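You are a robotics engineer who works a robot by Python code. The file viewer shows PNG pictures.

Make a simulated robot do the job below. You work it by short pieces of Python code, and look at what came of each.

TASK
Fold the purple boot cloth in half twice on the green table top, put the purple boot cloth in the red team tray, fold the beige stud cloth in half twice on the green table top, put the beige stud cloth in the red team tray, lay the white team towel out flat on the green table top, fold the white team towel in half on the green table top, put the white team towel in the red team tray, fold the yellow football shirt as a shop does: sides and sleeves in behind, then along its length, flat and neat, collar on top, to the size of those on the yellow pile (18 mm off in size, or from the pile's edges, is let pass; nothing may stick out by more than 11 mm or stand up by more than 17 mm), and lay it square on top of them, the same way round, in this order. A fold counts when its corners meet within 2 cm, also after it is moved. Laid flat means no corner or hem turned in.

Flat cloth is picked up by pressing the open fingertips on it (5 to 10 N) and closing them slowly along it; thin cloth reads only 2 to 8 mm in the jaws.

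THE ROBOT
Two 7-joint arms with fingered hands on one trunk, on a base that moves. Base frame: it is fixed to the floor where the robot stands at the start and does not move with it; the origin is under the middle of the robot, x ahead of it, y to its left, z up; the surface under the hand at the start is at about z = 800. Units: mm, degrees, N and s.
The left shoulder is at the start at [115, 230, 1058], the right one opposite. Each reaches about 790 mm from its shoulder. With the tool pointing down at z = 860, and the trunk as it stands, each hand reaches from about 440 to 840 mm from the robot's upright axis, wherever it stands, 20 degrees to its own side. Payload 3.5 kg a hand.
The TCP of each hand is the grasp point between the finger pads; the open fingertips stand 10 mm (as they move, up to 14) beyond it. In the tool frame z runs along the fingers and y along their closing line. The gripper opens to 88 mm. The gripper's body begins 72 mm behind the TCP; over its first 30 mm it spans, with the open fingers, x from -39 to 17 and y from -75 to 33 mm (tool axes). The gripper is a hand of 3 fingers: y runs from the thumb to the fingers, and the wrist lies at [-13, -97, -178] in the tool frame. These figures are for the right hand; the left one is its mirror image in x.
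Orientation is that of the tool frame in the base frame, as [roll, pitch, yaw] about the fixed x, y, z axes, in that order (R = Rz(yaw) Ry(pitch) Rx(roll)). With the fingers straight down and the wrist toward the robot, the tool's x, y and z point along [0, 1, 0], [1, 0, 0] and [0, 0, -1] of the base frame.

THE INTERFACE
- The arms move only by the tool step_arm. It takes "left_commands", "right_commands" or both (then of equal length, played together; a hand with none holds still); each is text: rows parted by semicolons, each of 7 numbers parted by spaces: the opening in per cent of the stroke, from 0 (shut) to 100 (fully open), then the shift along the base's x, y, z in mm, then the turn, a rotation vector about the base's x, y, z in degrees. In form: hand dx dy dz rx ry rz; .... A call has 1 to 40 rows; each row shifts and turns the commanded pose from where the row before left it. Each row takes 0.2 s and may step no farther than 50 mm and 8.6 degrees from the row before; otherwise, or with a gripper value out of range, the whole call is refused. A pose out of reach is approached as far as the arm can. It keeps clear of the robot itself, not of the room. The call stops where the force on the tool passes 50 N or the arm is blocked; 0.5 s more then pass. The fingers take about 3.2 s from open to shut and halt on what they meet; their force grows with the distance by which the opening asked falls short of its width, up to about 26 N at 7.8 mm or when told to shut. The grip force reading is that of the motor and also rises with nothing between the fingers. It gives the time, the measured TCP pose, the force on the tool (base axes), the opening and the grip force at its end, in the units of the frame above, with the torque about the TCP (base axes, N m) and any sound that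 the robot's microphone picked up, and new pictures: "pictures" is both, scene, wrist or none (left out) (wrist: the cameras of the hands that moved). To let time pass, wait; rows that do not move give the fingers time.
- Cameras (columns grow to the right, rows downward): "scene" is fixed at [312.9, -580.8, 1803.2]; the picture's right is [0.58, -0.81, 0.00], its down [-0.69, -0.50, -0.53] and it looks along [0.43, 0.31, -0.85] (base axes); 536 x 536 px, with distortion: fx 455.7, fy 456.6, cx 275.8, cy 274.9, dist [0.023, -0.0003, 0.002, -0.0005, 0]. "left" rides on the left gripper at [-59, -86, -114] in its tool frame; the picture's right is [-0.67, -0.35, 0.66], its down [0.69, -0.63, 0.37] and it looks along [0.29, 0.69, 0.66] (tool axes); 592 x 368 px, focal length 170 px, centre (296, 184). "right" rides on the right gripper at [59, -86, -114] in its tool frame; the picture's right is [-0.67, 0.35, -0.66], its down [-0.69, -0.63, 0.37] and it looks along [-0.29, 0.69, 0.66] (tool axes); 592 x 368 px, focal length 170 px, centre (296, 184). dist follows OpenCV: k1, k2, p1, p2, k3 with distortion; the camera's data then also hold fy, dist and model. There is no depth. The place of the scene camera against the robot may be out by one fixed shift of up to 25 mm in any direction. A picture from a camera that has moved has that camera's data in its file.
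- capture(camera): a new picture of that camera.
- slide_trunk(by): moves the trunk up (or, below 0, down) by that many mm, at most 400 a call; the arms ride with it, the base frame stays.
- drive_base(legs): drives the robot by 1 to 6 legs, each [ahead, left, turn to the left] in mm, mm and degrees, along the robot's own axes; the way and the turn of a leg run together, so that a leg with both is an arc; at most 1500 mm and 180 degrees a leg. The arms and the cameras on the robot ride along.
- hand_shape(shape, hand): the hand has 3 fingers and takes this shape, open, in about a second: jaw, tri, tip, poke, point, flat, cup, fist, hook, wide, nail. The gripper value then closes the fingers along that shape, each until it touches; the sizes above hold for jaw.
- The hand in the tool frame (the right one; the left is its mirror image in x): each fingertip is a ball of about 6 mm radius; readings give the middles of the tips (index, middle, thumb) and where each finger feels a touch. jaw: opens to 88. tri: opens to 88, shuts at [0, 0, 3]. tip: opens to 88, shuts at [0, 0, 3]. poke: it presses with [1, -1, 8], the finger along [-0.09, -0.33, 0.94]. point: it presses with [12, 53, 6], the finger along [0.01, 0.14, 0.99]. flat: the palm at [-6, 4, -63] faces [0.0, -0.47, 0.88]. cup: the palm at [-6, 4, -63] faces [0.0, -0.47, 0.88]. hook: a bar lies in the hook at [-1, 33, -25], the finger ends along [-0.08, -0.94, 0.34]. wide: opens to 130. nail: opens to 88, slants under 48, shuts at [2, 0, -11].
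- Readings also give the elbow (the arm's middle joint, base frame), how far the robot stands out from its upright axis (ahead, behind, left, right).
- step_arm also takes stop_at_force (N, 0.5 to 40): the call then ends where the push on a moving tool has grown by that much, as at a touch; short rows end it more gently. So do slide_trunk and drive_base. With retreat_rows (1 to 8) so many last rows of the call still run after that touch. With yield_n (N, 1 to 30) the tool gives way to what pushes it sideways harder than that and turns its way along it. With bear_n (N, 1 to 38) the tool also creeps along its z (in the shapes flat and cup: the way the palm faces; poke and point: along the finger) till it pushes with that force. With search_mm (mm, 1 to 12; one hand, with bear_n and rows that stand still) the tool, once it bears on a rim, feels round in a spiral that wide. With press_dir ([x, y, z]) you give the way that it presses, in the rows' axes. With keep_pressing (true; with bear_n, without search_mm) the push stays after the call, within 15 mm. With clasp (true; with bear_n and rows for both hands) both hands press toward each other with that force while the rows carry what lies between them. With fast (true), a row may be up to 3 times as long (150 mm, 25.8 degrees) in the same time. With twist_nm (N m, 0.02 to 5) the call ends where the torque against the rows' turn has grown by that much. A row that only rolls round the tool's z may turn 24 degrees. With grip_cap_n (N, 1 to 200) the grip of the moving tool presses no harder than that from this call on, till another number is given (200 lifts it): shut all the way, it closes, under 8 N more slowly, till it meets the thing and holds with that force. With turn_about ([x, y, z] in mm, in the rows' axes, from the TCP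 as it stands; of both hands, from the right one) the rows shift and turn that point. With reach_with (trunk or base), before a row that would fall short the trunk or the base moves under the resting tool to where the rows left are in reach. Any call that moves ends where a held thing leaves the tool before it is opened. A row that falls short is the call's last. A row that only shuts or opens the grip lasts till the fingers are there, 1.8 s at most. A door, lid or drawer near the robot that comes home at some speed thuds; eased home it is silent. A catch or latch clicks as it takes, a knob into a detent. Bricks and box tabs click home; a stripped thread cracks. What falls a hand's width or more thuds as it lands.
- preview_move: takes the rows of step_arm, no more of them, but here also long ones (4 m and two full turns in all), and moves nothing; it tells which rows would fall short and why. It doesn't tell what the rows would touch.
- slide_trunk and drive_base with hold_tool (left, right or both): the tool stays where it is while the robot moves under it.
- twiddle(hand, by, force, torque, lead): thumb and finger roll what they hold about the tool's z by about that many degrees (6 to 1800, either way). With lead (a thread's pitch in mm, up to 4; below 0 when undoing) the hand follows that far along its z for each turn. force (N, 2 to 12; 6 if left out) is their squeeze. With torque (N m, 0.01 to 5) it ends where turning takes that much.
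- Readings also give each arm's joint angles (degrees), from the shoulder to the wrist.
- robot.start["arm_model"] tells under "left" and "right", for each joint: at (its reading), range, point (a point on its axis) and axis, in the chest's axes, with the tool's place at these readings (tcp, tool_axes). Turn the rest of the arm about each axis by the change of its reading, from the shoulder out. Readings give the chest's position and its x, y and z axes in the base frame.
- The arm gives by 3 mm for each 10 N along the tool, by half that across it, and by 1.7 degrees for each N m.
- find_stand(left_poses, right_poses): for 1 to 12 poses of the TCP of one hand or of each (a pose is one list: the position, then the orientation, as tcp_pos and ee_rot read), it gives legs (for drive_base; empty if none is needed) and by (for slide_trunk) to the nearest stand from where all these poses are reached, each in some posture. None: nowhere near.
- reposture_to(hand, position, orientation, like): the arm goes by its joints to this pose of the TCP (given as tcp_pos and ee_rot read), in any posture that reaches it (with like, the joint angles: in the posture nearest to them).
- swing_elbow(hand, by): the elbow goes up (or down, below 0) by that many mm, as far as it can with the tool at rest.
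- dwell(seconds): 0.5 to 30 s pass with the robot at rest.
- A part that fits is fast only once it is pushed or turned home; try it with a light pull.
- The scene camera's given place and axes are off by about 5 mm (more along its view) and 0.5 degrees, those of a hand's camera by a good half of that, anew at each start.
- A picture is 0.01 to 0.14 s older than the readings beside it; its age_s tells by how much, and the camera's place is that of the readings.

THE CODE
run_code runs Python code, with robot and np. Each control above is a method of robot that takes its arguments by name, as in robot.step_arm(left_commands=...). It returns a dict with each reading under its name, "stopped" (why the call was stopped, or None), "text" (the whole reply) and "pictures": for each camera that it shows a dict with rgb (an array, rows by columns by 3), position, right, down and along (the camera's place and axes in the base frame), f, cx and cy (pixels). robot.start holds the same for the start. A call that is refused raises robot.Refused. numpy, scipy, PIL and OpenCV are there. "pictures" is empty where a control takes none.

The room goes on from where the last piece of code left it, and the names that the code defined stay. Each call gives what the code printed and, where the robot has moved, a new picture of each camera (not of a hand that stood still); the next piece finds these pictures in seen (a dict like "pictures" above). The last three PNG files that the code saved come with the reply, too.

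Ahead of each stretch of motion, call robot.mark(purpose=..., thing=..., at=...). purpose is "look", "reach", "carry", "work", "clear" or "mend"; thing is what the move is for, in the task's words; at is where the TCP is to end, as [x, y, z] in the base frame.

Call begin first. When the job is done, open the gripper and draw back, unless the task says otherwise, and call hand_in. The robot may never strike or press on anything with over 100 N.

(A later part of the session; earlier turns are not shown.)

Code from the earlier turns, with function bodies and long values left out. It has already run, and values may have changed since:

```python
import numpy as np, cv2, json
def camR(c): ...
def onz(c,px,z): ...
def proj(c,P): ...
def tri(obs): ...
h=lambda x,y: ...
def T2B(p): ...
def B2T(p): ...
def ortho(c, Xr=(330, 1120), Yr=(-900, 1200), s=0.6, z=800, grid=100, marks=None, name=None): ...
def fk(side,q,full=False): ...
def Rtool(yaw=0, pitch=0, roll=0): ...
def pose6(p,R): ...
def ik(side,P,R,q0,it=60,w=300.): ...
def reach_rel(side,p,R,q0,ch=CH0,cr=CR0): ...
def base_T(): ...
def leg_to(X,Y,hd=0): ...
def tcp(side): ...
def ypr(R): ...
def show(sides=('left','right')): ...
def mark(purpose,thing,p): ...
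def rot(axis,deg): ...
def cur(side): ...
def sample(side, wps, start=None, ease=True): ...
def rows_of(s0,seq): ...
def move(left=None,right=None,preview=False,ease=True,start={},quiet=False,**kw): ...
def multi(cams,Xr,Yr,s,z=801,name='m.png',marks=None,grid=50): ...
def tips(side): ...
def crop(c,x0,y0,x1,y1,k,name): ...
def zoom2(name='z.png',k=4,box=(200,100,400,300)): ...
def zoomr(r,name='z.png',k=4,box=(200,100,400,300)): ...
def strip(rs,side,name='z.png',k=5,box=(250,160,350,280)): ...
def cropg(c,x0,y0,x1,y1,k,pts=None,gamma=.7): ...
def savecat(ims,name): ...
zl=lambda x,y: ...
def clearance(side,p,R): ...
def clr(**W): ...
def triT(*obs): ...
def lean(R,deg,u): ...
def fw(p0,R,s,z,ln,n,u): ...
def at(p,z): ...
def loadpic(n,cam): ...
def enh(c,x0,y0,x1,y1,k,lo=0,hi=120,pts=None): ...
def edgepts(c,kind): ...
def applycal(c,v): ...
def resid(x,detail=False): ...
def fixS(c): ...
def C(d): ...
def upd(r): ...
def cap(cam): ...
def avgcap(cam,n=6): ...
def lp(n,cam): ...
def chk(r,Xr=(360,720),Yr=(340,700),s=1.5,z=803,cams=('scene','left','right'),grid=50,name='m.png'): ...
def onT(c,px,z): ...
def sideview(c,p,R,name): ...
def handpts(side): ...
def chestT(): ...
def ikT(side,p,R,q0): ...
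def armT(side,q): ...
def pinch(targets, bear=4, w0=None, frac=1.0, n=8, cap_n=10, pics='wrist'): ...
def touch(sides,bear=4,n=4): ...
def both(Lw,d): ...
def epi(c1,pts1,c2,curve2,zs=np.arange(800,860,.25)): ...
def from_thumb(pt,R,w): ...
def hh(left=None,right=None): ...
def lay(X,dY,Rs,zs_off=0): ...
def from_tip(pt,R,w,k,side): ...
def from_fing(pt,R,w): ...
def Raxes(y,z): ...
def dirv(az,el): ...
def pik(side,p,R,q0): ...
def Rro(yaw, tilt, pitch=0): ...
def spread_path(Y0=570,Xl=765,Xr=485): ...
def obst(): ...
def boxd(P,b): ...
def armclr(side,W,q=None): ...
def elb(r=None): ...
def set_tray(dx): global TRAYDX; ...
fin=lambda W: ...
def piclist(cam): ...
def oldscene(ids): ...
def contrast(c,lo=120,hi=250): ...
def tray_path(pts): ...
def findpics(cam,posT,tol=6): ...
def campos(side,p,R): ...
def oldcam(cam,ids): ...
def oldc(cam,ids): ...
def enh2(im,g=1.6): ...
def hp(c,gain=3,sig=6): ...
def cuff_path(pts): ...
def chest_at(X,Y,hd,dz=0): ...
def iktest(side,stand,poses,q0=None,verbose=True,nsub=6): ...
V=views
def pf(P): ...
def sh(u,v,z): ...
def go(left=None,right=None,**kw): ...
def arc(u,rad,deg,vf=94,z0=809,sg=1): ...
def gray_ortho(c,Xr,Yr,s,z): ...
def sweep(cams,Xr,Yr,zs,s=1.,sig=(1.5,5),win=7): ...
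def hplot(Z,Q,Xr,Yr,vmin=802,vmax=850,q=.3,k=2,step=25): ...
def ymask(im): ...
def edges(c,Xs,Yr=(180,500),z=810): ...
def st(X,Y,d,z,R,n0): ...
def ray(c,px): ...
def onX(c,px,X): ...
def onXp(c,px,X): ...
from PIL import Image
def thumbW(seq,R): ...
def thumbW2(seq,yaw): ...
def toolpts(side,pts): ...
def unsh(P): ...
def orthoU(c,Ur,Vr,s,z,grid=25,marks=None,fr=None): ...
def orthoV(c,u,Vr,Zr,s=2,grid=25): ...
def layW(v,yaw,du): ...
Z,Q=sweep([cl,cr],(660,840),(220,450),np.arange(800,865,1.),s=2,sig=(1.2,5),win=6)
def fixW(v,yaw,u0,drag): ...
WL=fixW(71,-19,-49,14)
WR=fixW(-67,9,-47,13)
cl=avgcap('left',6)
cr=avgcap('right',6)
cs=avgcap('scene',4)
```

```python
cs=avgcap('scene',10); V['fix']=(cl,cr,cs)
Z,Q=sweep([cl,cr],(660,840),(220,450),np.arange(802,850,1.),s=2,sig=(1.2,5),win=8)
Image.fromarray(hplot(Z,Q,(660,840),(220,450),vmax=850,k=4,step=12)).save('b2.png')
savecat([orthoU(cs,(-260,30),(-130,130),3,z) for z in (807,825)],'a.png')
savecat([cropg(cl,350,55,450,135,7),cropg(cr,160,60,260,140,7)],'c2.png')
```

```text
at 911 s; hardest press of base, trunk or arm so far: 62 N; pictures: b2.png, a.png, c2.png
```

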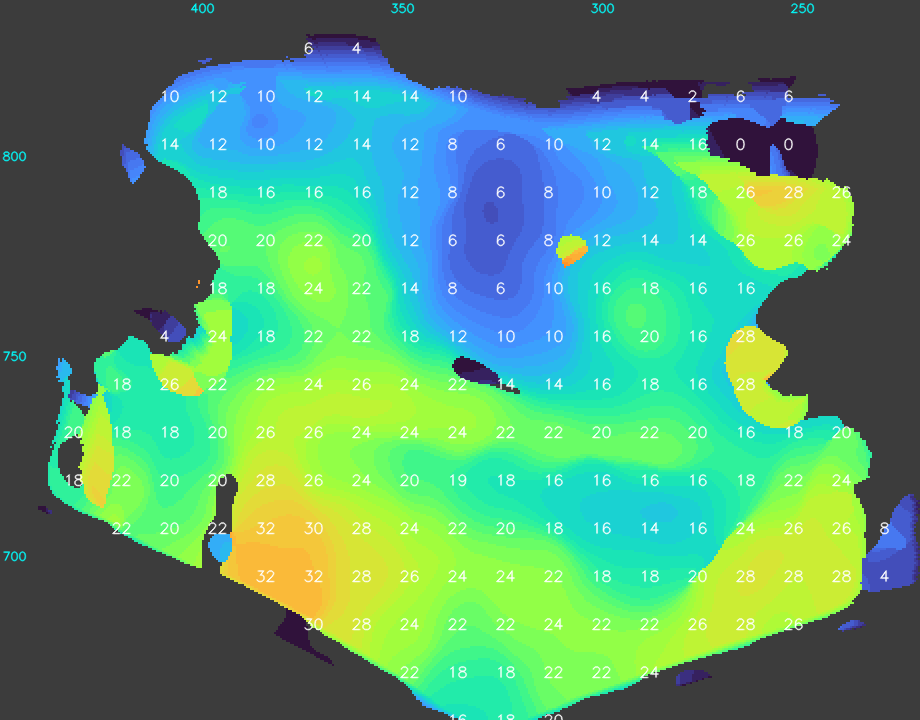

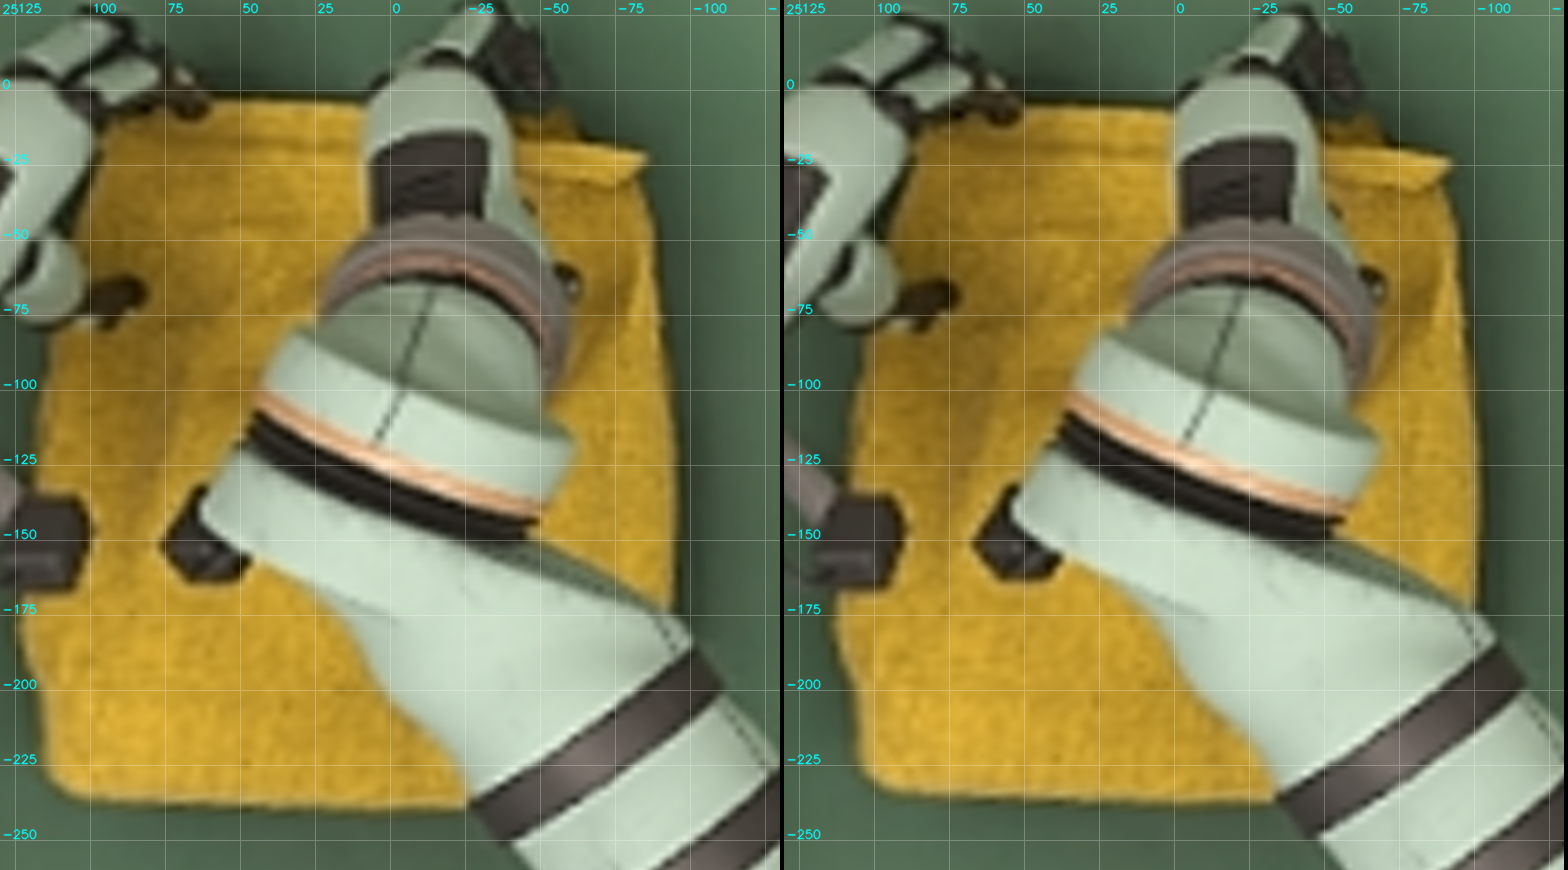

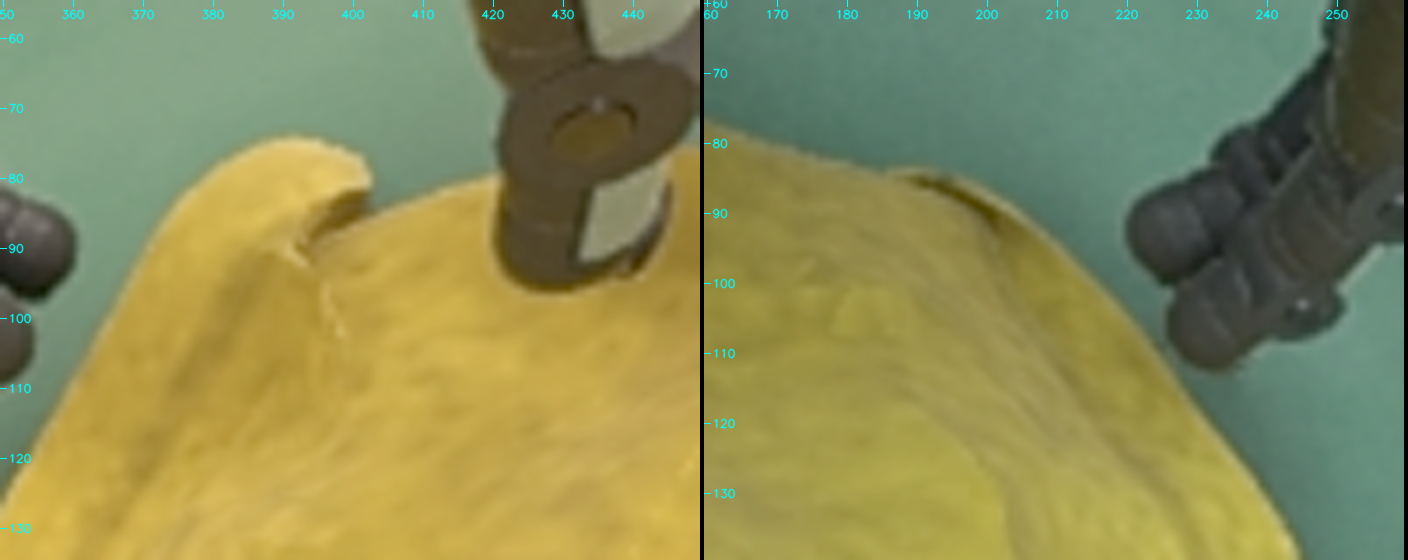

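```python
ims=[cropg(V[k][2],295,285,345,378,8,gamma=.6) for k in ('apex','prelay','laid','fix')]
savecat(ims,'a.png')
ims=[orthoU(V[k][2],(-100,20),(-115,-20),4,807,grid=20) for k in ('apex','laid','fix')]
savecat(ims,'b2.png')
```

```text
at 911 s; hardest press of base, trunk or arm so far: 62 N; pictures: a.png, b2.png
```

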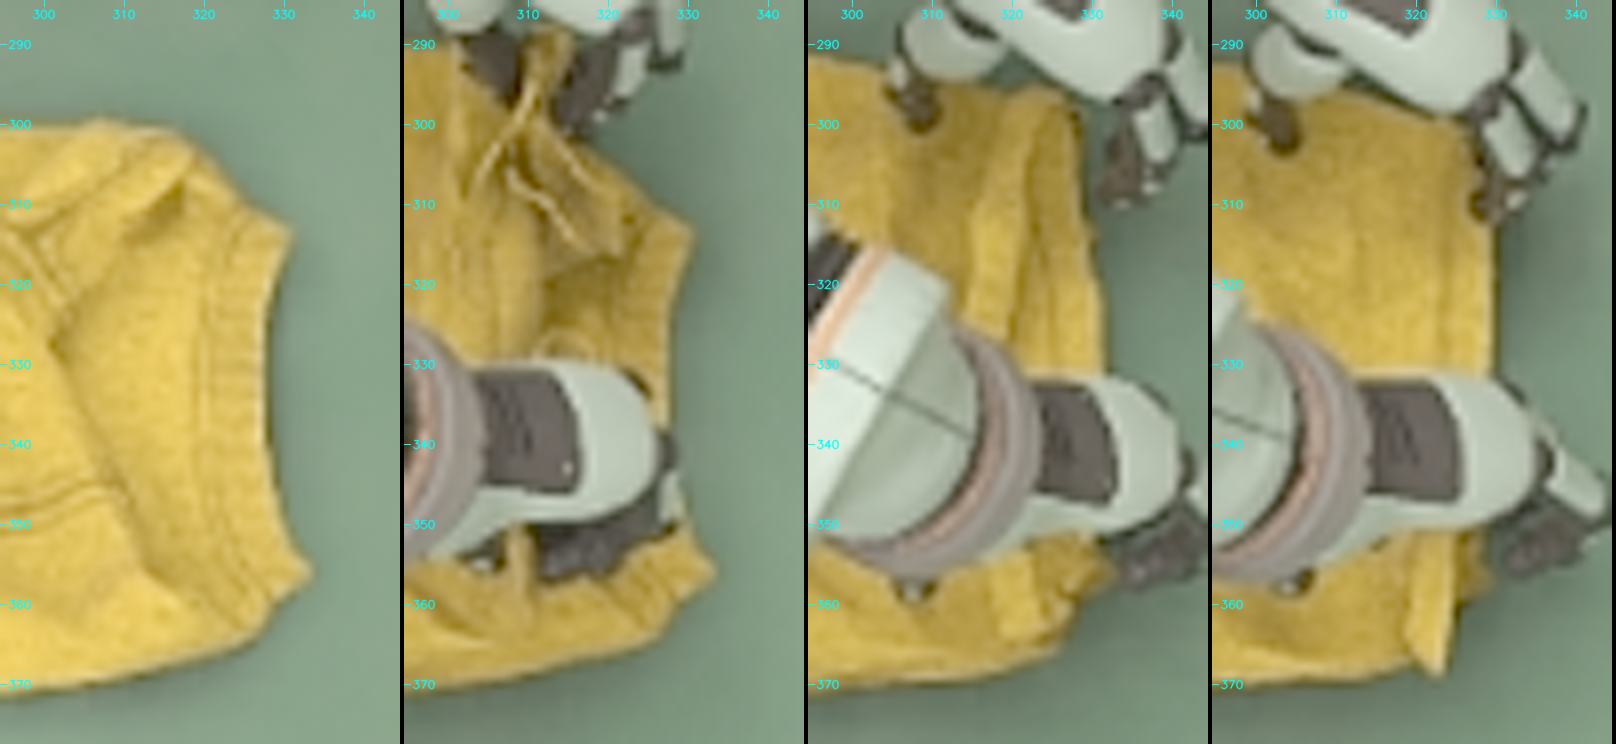

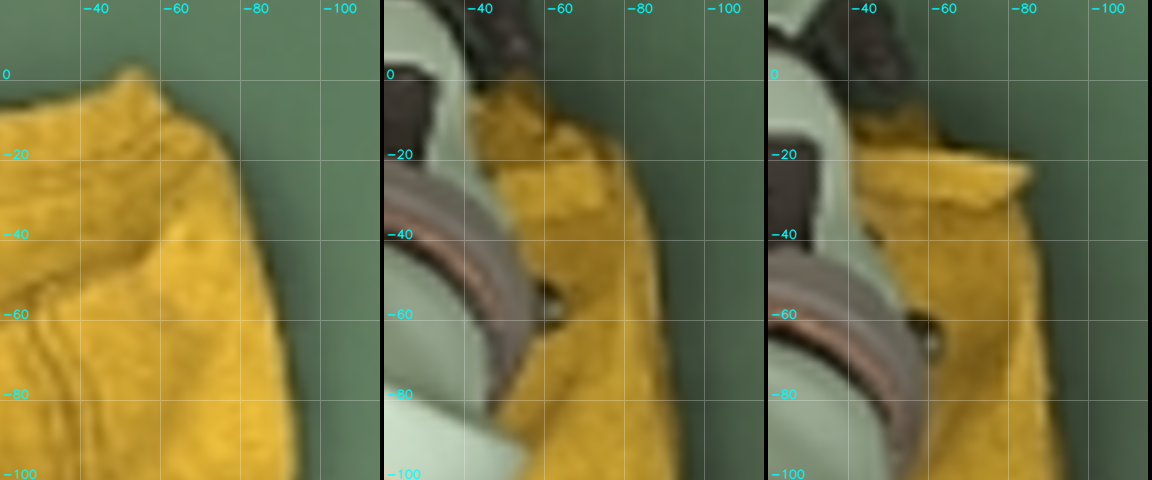

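```python
RL=Rtool(-13,-7); RR=Rtool(12,-3)
pL=from_thumb(sh(-48,80,822),RL,47); pR=from_thumb(sh(-53,-70,823),RR,44)
WL=[(5,pL+[0,0,16],RL,47),(3,pL,RL,47)]; WR=[(5,pR+[0,0,16],RR,44),(3,pR,RR,44)]
hh(WL,WR)
for p,R,w in ((pL,RL,47),(pR,RR,44)):
    f=p+R@np.array([0,w/2+6.3,3.2]); print(unsh(f),f[2])
mark('mend','yellow football shirt',pL)
r=go(left=WL,right=WR)
r=touch(['left','right'],bear=3.5,n=3)
print([unsh(t)+(t[2].round(1),) for s in ('left','right') for t in tips(s)])
print([k for k in r.keys()])
cl=avgcap('left',4); cr=avgcap('right',4)
savecat([cropg(cl,260,50,460,280,4),cropg(cr,130,50,330,280,4)],'a.png')
```

```text
hand-hand (2.8, 0)
(10.2, 71.8) 814.3761294754182
(0.7, -53.6) 819.6540338496205
left forearm clr (121, 'table', 0) elbow [ 470.  543. 1008.] ikerr 0.9
right forearm clr (142, 'table', 0) elbow [ 432.  129. 1010.] ikerr 0.5
left clearance (30.8, 'table5')
right clearance (36.5, 'table5')
left 8 rows, max step [7.5 1.8]
right 8 rows, max step [7.7 0.8]
t 912.9 stopped None base [ 97.7 358.4  -5.1] chest z 1131.2
  left [804.  397.3 820.8] ypr [-13.1  -6.8  -0.1] w 46.8 gf 0.0 F [ 0.6 -0.7  1.3] q [70, 11, -17, 43, 43, -80, 38]
  right [783.8 260.6 823.6] ypr [11.6 -2.7  0. ] w 43.7 gf 0.0 F [-0.3 -1.3  2.3] q [71, 8, -26, 44, 46, -73, 35]
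  >> ["left joints allow a turn about the tool's z of: [30.0, -30.0]", "right joints allow a turn about the tool's z of: [40.0, -30.0]", 'hardest press of base, trunk or arm so far: 62 N', 'stops so far: 1']
   elbows [[467.0, 546.0, 1004.0], [428.0, 125.0, 1005.0]]
left 3 rows, max step [0. 0.]
right 3 rows, max step [0. 0.]
t 913.6 stopped None base [ 97.7 358.4  -5.1] chest z 1131.1
  left [804.2 397.  819.7] ypr [-13.1  -6.8  -0.1] w 47.2 gf 0.1 F [ 0.2 -0.7  1.9] q [70, 11, -17, 42, 43, -79, 37]
  right [783.9 260.9 822.5] ypr [11.6 -2.7  0. ] w 43.7 gf 0.2 F [-0.1 -0.8  2.5] q [71, 8, -26, 44, 46, -73, 35]
  >> ["left joints allow a turn about the tool's z of: [30.0, -30.0]", "right joints allow a turn about the tool's z of: [40.0, -30.0]", 'hardest press of base, trunk or arm so far: 62 N', 'stops so far: 1']
[(9.8, 66.5, np.float64(812.7)), (11.3, 80.8, np.float64(813.4)), (-47.3, 79.5, np.float64(820.8)), (0.3, -49.0, np.float64(818.0)), (3.6, -62.6, np.float64(818.9)), (-54.4, -70.6, np.float64(822.8))]
['stopped', 'text', 'clock', 'left_tcp_pos', 'left_ee_rot', 'left_force', 'left_mean force', 'left_ft_torque', 'left_grip_width', 'left_finger_force', 'left_shape', 'left_fingertips', 'left_joint angles', 'left_elbow', 'right_tcp_pos', 'right_ee_rot', 'right_force', 'right_mean force', 'right_ft_torque', 'right_grip_width', 'right_finger_force', 'right_shape', 'right_fingertips', 'right_joint angles', 'right_elbow', "left joints allow a turn about the tool's z of", "right joints allow a turn about the tool's z of", 'trunk travel left (down, up)', 'robot x, y, heading', 'stands out', 'chest position', 'chest axes', 'hardest press of base, trunk or arm so far', 'stops so far', 'pictures']
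at 914 s; hardest press of base, trunk or arm so far: 62 N; pictures: scene, right, left, a.png
```

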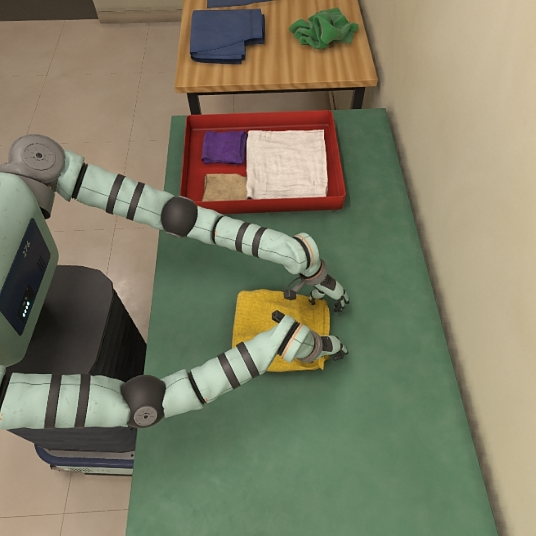

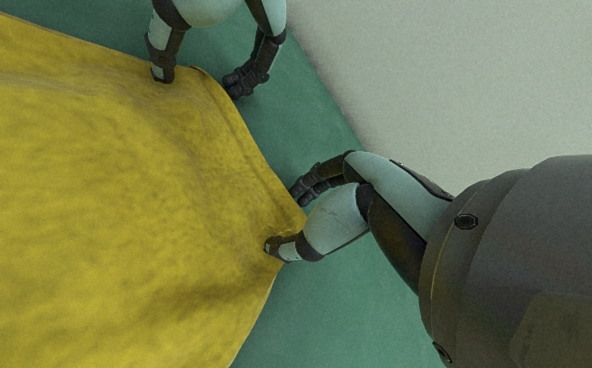

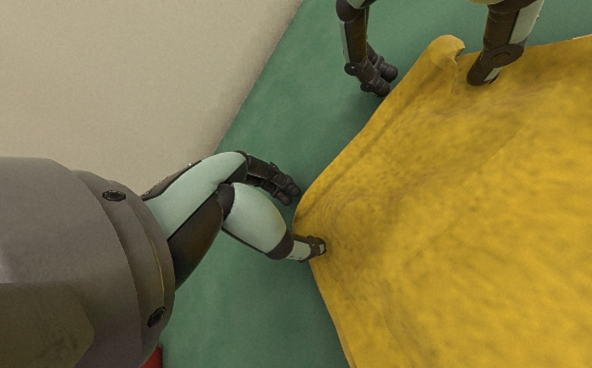

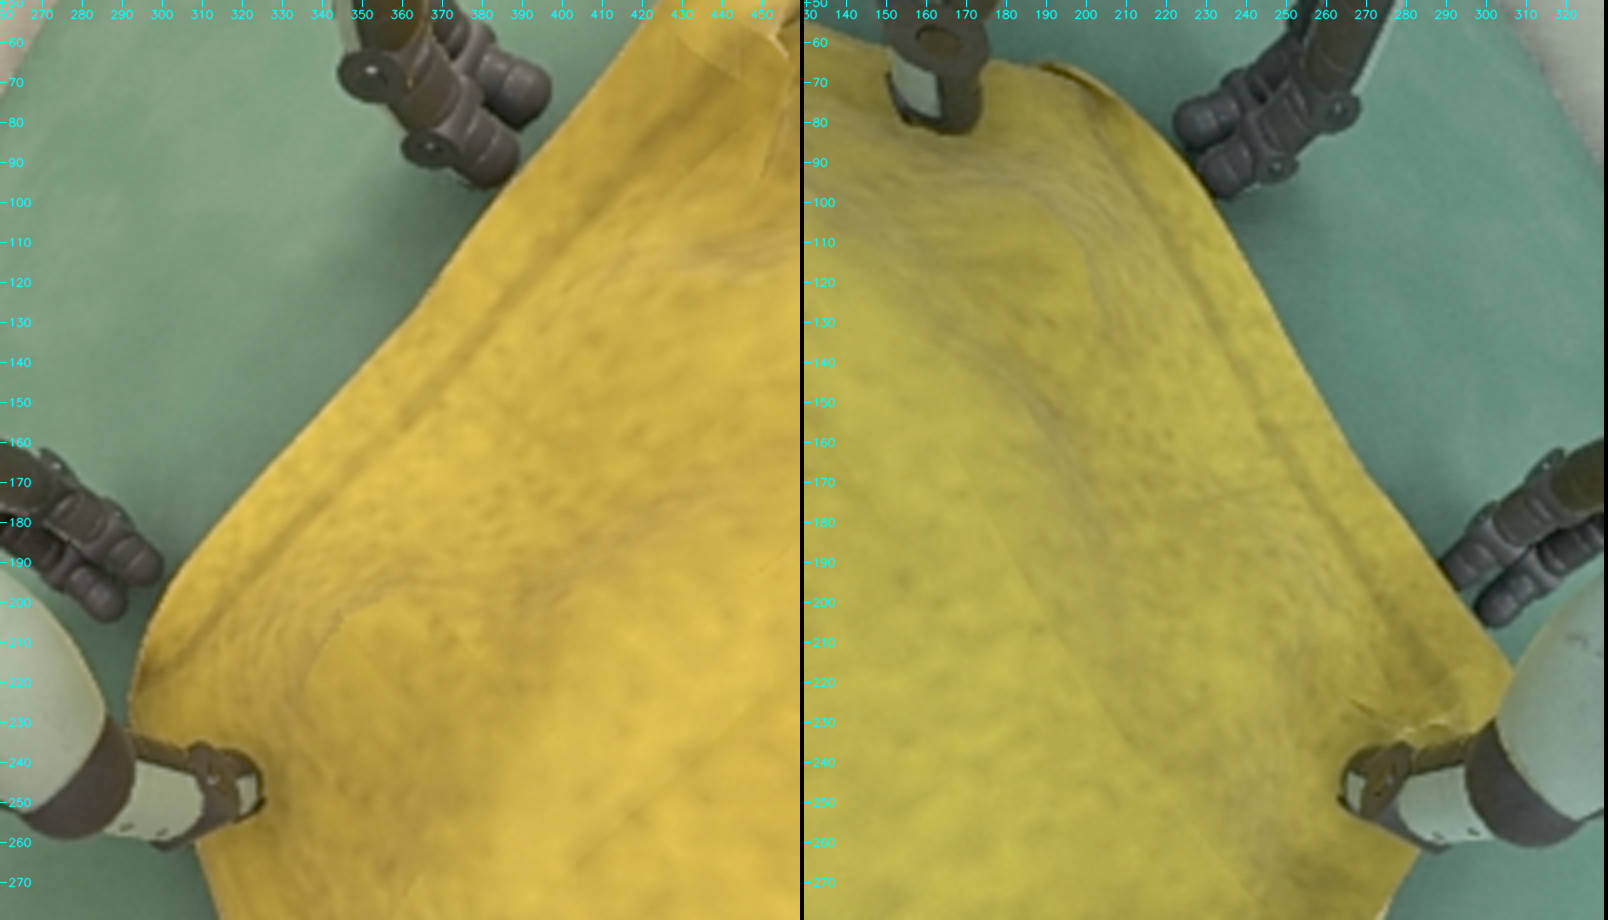

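```python
def closeW(side,dz,w0,n=9):
    p,R=tcp(side); th=p+R@np.array([0,-(w0/2+6),2.8])+[0,0,dz]
    return [(2,from_thumb(th,R,w0),R,w0),(n,from_thumb(th,R,4),R,(w0,0)),(3,from_thumb(th,R,4),R,0)]
WL=closeW('left',-3,47); WR=closeW('right',-3.5,44)
hh(WL,WR)
r=move(left=WL,right=WR,ease=False,grip_cap_n=14)
print([unsh(t)+(t[2].round(1),) for s in ('left','right') for t in tips(s)])
cl=avgcap('left',4); cr=avgcap('right',4); cs=avgcap('scene',6)
savecat([cropg(cl,260,30,480,280,3),cropg(cr,110,30,330,280,3)],'a.png')
Image.fromarray(cropg(cs,270,270,360,385,8,gamma=.6)).save('b2.png')
```

```text
hand-hand (12.3, 0)
left 14 rows, max step [2.4 0. ]
right 14 rows, max step [2.2 0. ]
t 916.9 stopped None base [ 97.7 358.4  -5.1] chest z 1131.2
  left [782.3 402.3 819.6] ypr [-13.1  -6.8  -0.1] w 0.0 gf 13.4 F [ 1.9 -0.8  1. ] q [63, 12, -16, 55, 44, -87, 42]
  right [764.1 256.7 820.2] ypr [11.6 -2.7  0. ] w 7.8 gf 14.1 F [1.1 0.  2.4] q [65, 10, -26, 54, 46, -79, 40]
  >> ["left joints allow a turn about the tool's z of: [40.0, -50.0]", "right joints allow a turn about the tool's z of: [50.0, -40.0]", 'hardest press of base, trunk or arm so far: 62 N', 'stops so far: 1']
[(-37.3, 73.9, np.float64(815.2)), (-34.6, 87.2, np.float64(815.0)), (-51.2, 80.9, np.float64(817.3)), (-38.1, -62.4, np.float64(817.2)), (-34.8, -75.3, np.float64(816.8)), (-49.6, -68.9, np.float64(819.8))]
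at 917 s; hardest press of base, trunk or arm so far: 62 N; pictures: scene, right, left, a.png, b2.png
```

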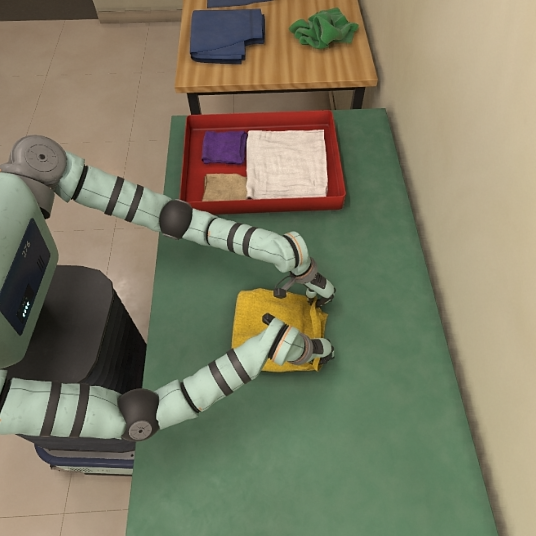

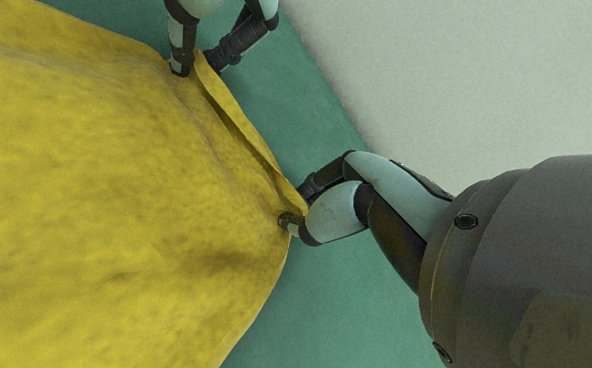

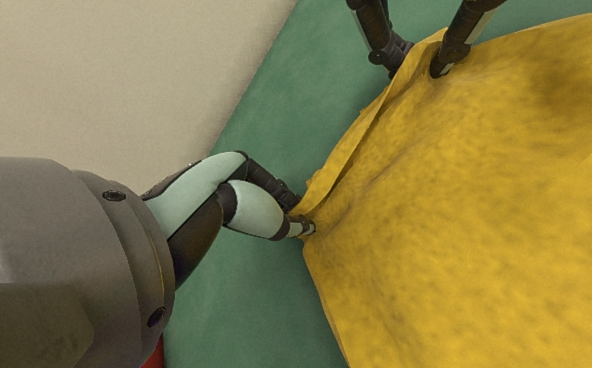

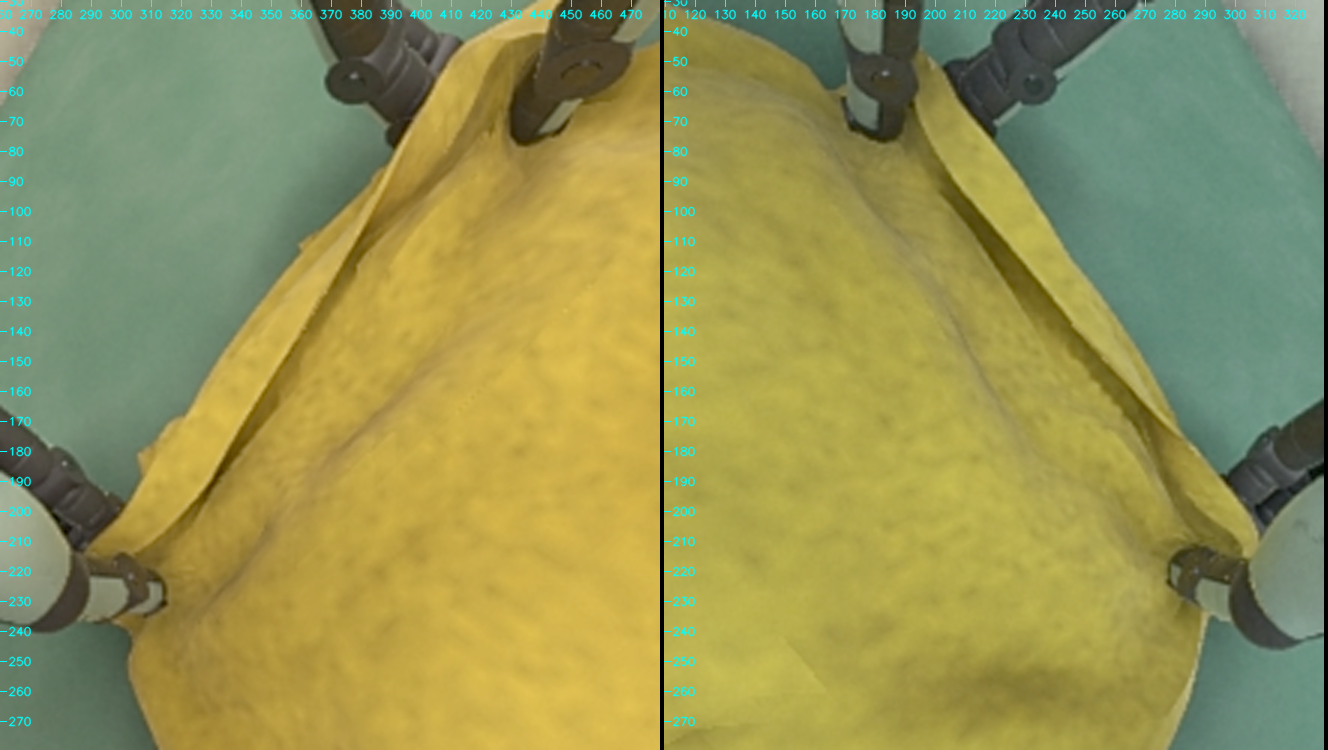

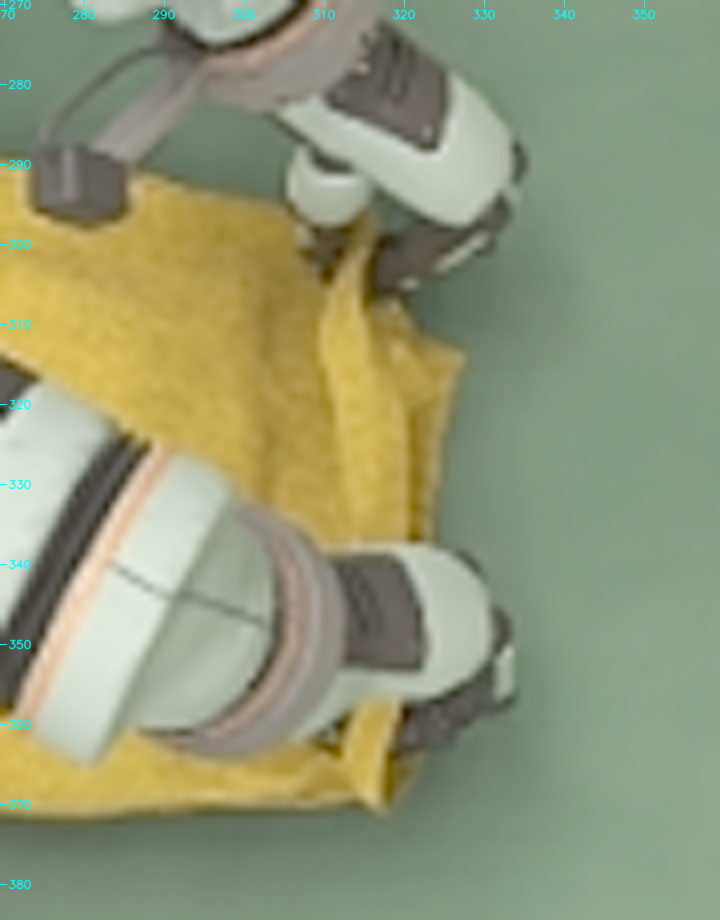

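```python
WL=[(5,sh(-56,80,862),Rtool(-14,-3),0)]; WR=[(5,sh(-55,-68,862),Rtool(11,-1),0)]
hh(WL,WR)
r=go(left=WL,right=WR)
cl=avgcap('left',4); cr=avgcap('right',4); cs=avgcap('scene',6)
savecat([cropg(cl,260,30,480,280,3),cropg(cr,110,30,330,280,3)],'a.png')
Image.fromarray(cropg(cs,220,270,360,385,7,gamma=.6)).save('b2.png')
```

```text
hand-hand (20.2, 0)
left forearm clr (111, 'table', 4) elbow [446. 575. 960.] ikerr 0.5
right forearm clr (129, 'table', 4) elbow [415. 101. 978.] ikerr 0.4
left clearance (34.3, 'table5')
right clearance (37.1, 'table5')
left 5 rows, max step [13.4  0.8]
right 5 rows, max step [12.7  0.4]
t 918.3 stopped None base [ 97.7 358.4  -5.1] chest z 1131.6
  left [766.2 405.3 861.8] ypr [-14.1  -3.1   0.1] w 0.0 gf 13.7 F [-0.9  1.   1.3] q [59, 13, -14, 70, 46, -97, 46]
  right [753.6 257.4 862. ] ypr [11.1 -1.3  0. ] w 8.2 gf 14.2 F [ 0.  -0.6  0.6] q [65, 13, -26, 65, 50, -88, 46]
  >> ["left joints allow a turn about the tool's z of: [60.0, -70.0]", "right joints allow a turn about the tool's z of: [70.0, -60.0]", 'hardest press of base, trunk or arm so far: 62 N', 'stops so far: 1']
   elbows [[443.0, 575.0, 960.0], [414.0, 95.0, 981.0]]
at 918 s; hardest press of base, trunk or arm so far: 62 N; pictures: scene, right, left, a.png, b2.png
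```

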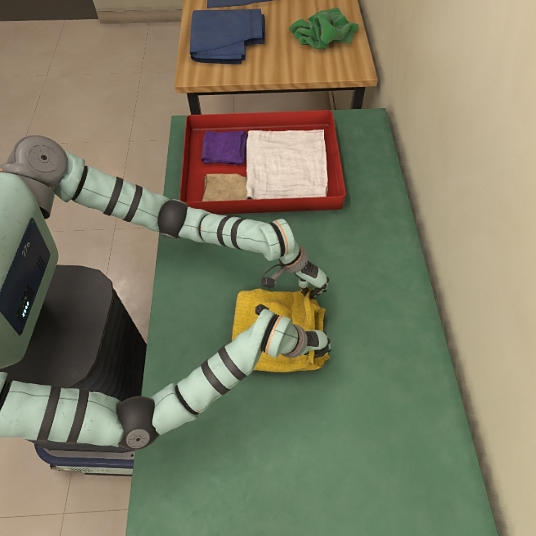

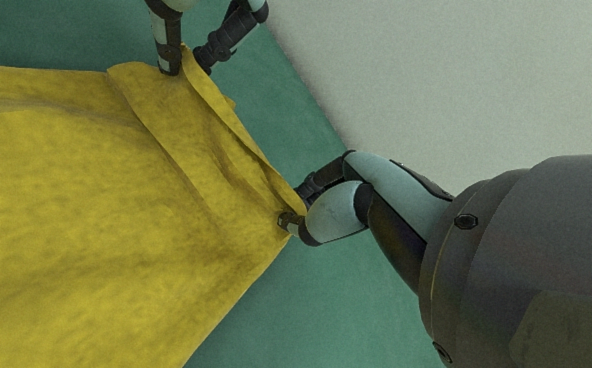

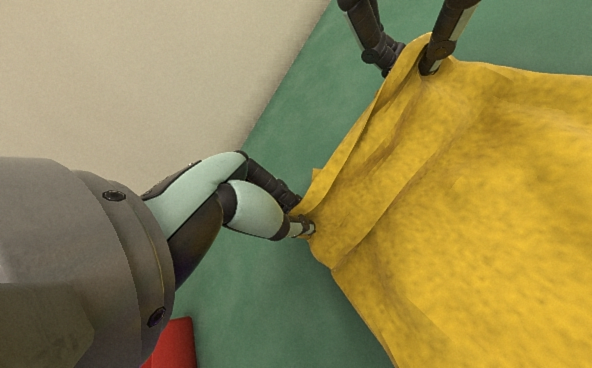

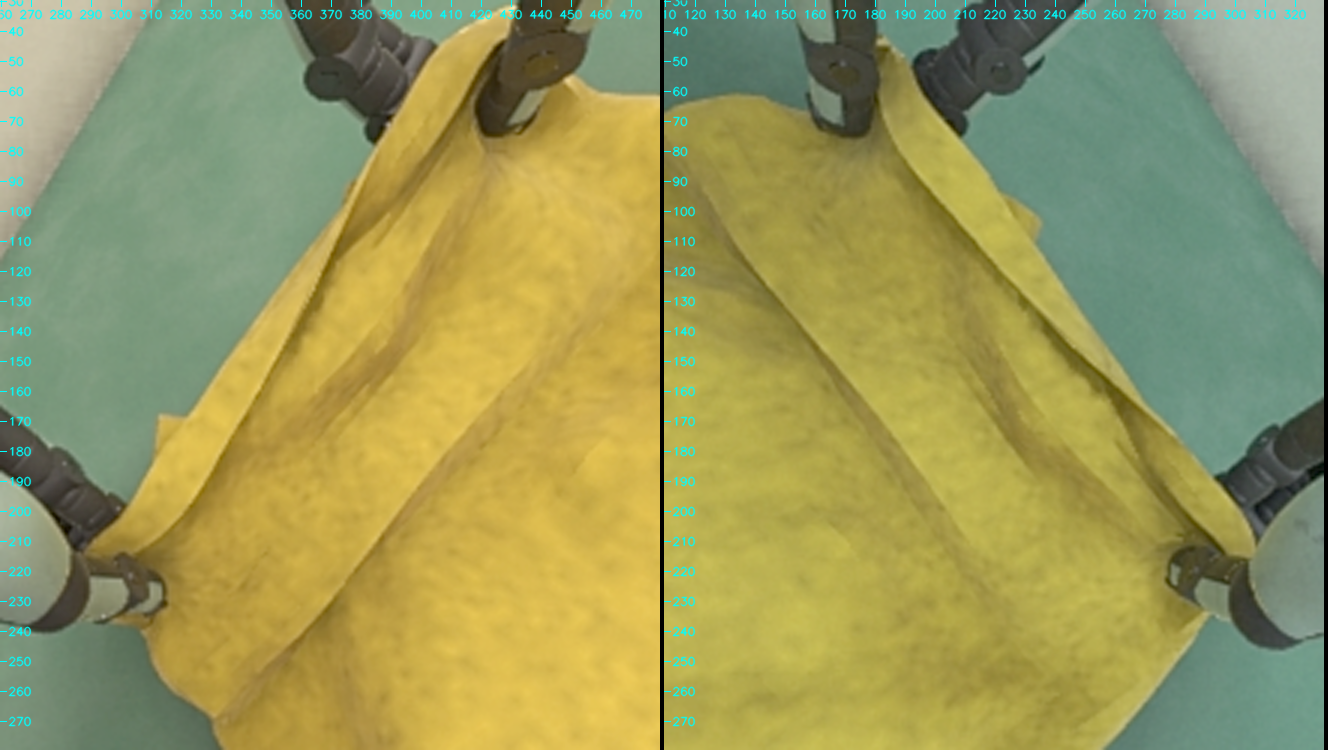

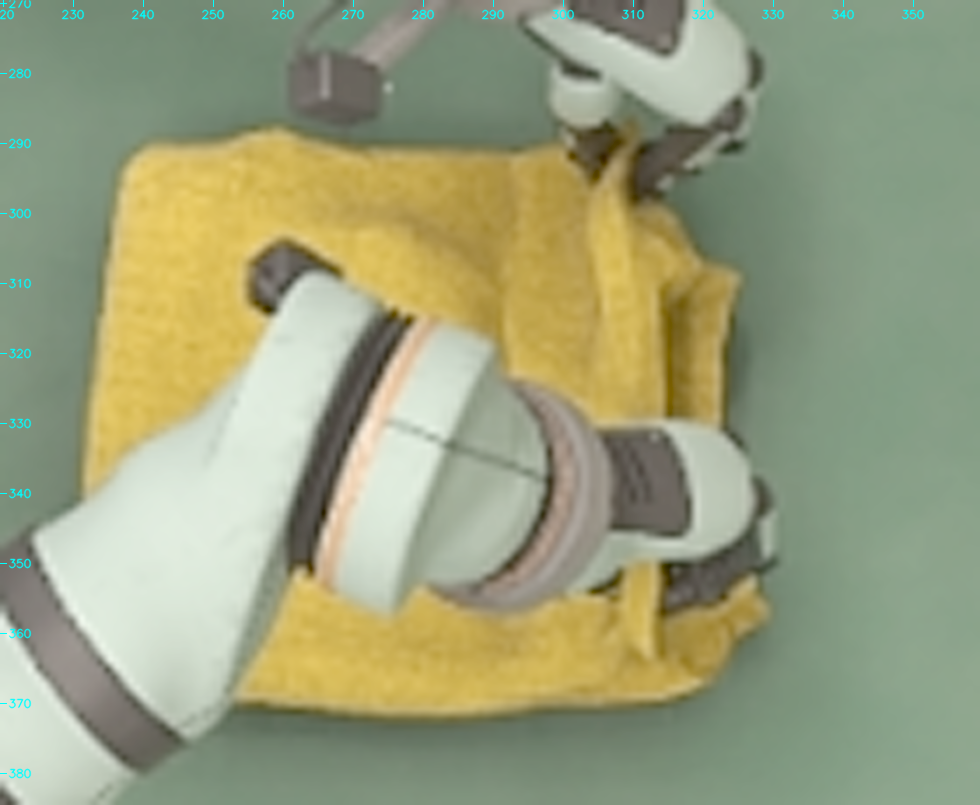

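```python
for obs in (((cl,(312.5,168)),(cs,(325.2,308.5))),((cr,(235,106)),(cs,(325.2,308.5))),((cl,(312.5,168)),(cr,(235,106))),((cl,(312.5,168)),(cr,(222,95)))):
    P,res=triT(*obs); print(P,unsh(P),res)
savecat([cropg(cl,285,145,345,225,9),cropg(cr,195,60,265,140,9)],'a.png')
cs=avgcap('scene',12)
Image.fromarray(cropg(cs,295,280,340,335,16,gamma=.6)).save('b2.png')
```

```text
[799.5, 367.2, 849.9] (-19.5, 45.2) [[-3.0, 0.8], [-0.6, 1.2]]
[802.1, 372.7, 844.6] (-17.4, 50.9) [[-0.1, -0.2], [0.0, 0.1]]
[788.7, 365.1, 857.8] (-30.1, 42.1) [[0.2, 0.2], [0.3, -0.2]]
[767.4, 365.6, 877.1] (-51.3, 40.8) [[2.4, 1.8], [2.6, -1.7]]
at 918 s; hardest press of base, trunk or arm so far: 62 N; pictures: a.png, b2.png
```

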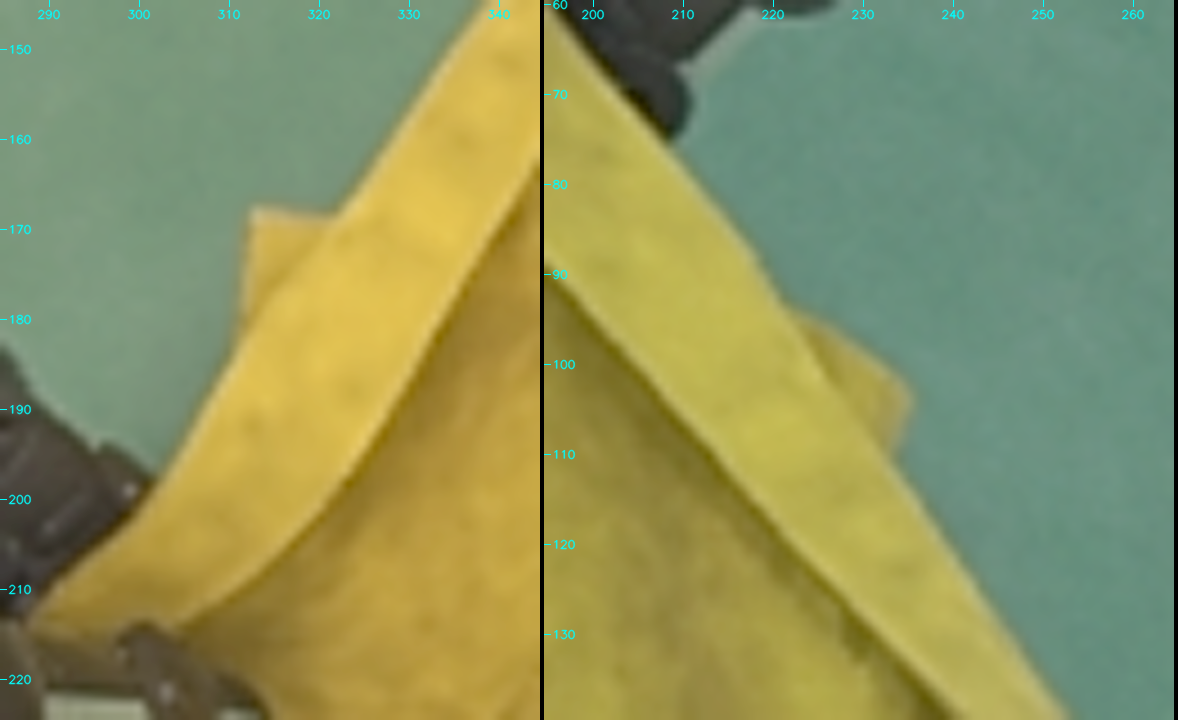

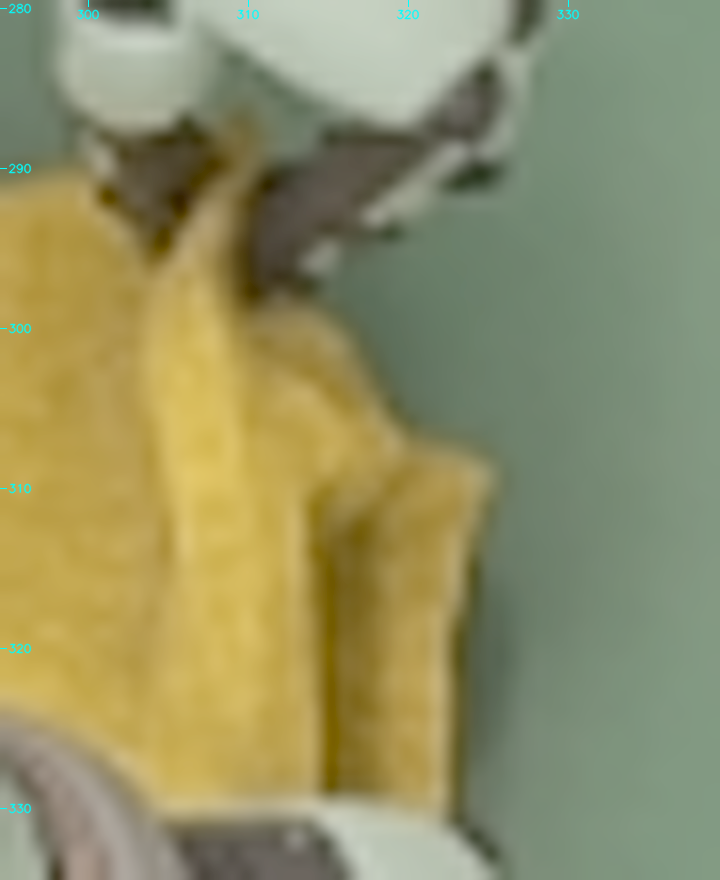

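```python
R1=Rtool(-10,4); R2=Rtool(-8,13); th=sh(-49,81,822)
WL=[(5,from_thumb(th,R1,2),R1,0),(4,from_thumb(th,R2,19),R2,(2,19)),(2,from_thumb(th,R2,19),R2,19),(4,from_thumb(th,R2,2),R2,(19,0)),(3,from_thumb(th,R2,2),R2,0),(5,sh(-58,80,855),Rtool(-12,3),0)]
WR=[(5,sh(-52,-68,845),Rtool(13,-1),0),(13,sh(-52,-68,845),Rtool(13,-1),0),(5,sh(-56,-68,855),Rtool(12,0),0)]
hh(WL,WR)
r=go(left=WL,right=WR)
cl=avgcap('left',4); cr=avgcap('right',4); cs=avgcap('scene',8)
savecat([cropg(cl,260,30,480,280,3),cropg(cr,110,30,330,280,3)],'a.png')
Image.fromarray(cropg(cs,220,270,360,385,7,gamma=.6)).save('b2.png')
print(r['left_fingertips'])
```

```text
hand-hand (21.2, 0)
left forearm clr (72, 'table', 14) elbow [431. 585. 940.] ikerr 0.7
right forearm clr (127, 'table', 22) elbow [412.  93. 976.] ikerr 0.3
left clearance (41.6, 'table5')
right clearance (58.4, 'table5')
left 23 rows, max step [11.4  2.3]
right 23 rows, max step [5.1 0.4]
t 923.4 stopped None base [ 97.7 358.4  -5.1] chest z 1131.6
  left [763.9 405.2 855.2] ypr [-11.8   2.9   0.1] w 7.4 gf 13.9 F [-0.2 -1.1  1.3] q [54, 13, -15, 76, 39, -91, 48]
  right [753.3 257.4 855.5] ypr [12.1  0.1 -0.1] w 8.2 gf 14.3 F [ 1.1 -1.2  1.6] q [63, 13, -26, 66, 48, -86, 45]
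  >> ["left joints allow a turn about the tool's z of: [80.0, -80.0]", "right joints allow a turn about the tool's z of: [70.0, -60.0]", 'hardest press of base, trunk or arm so far: 62 N', 'stops so far: 1']
   elbows [[428.0, 582.0, 939.0], [410.0, 92.0, 975.0]]
[[-6.1, 8.8, 2.2], [9.0, 7.8, 2.0], [-2.1, -5.5, 0.7]]
at 924 s; hardest press of base, trunk or arm so far: 62 N; pictures: scene, right, left, a.png, b2.png
```

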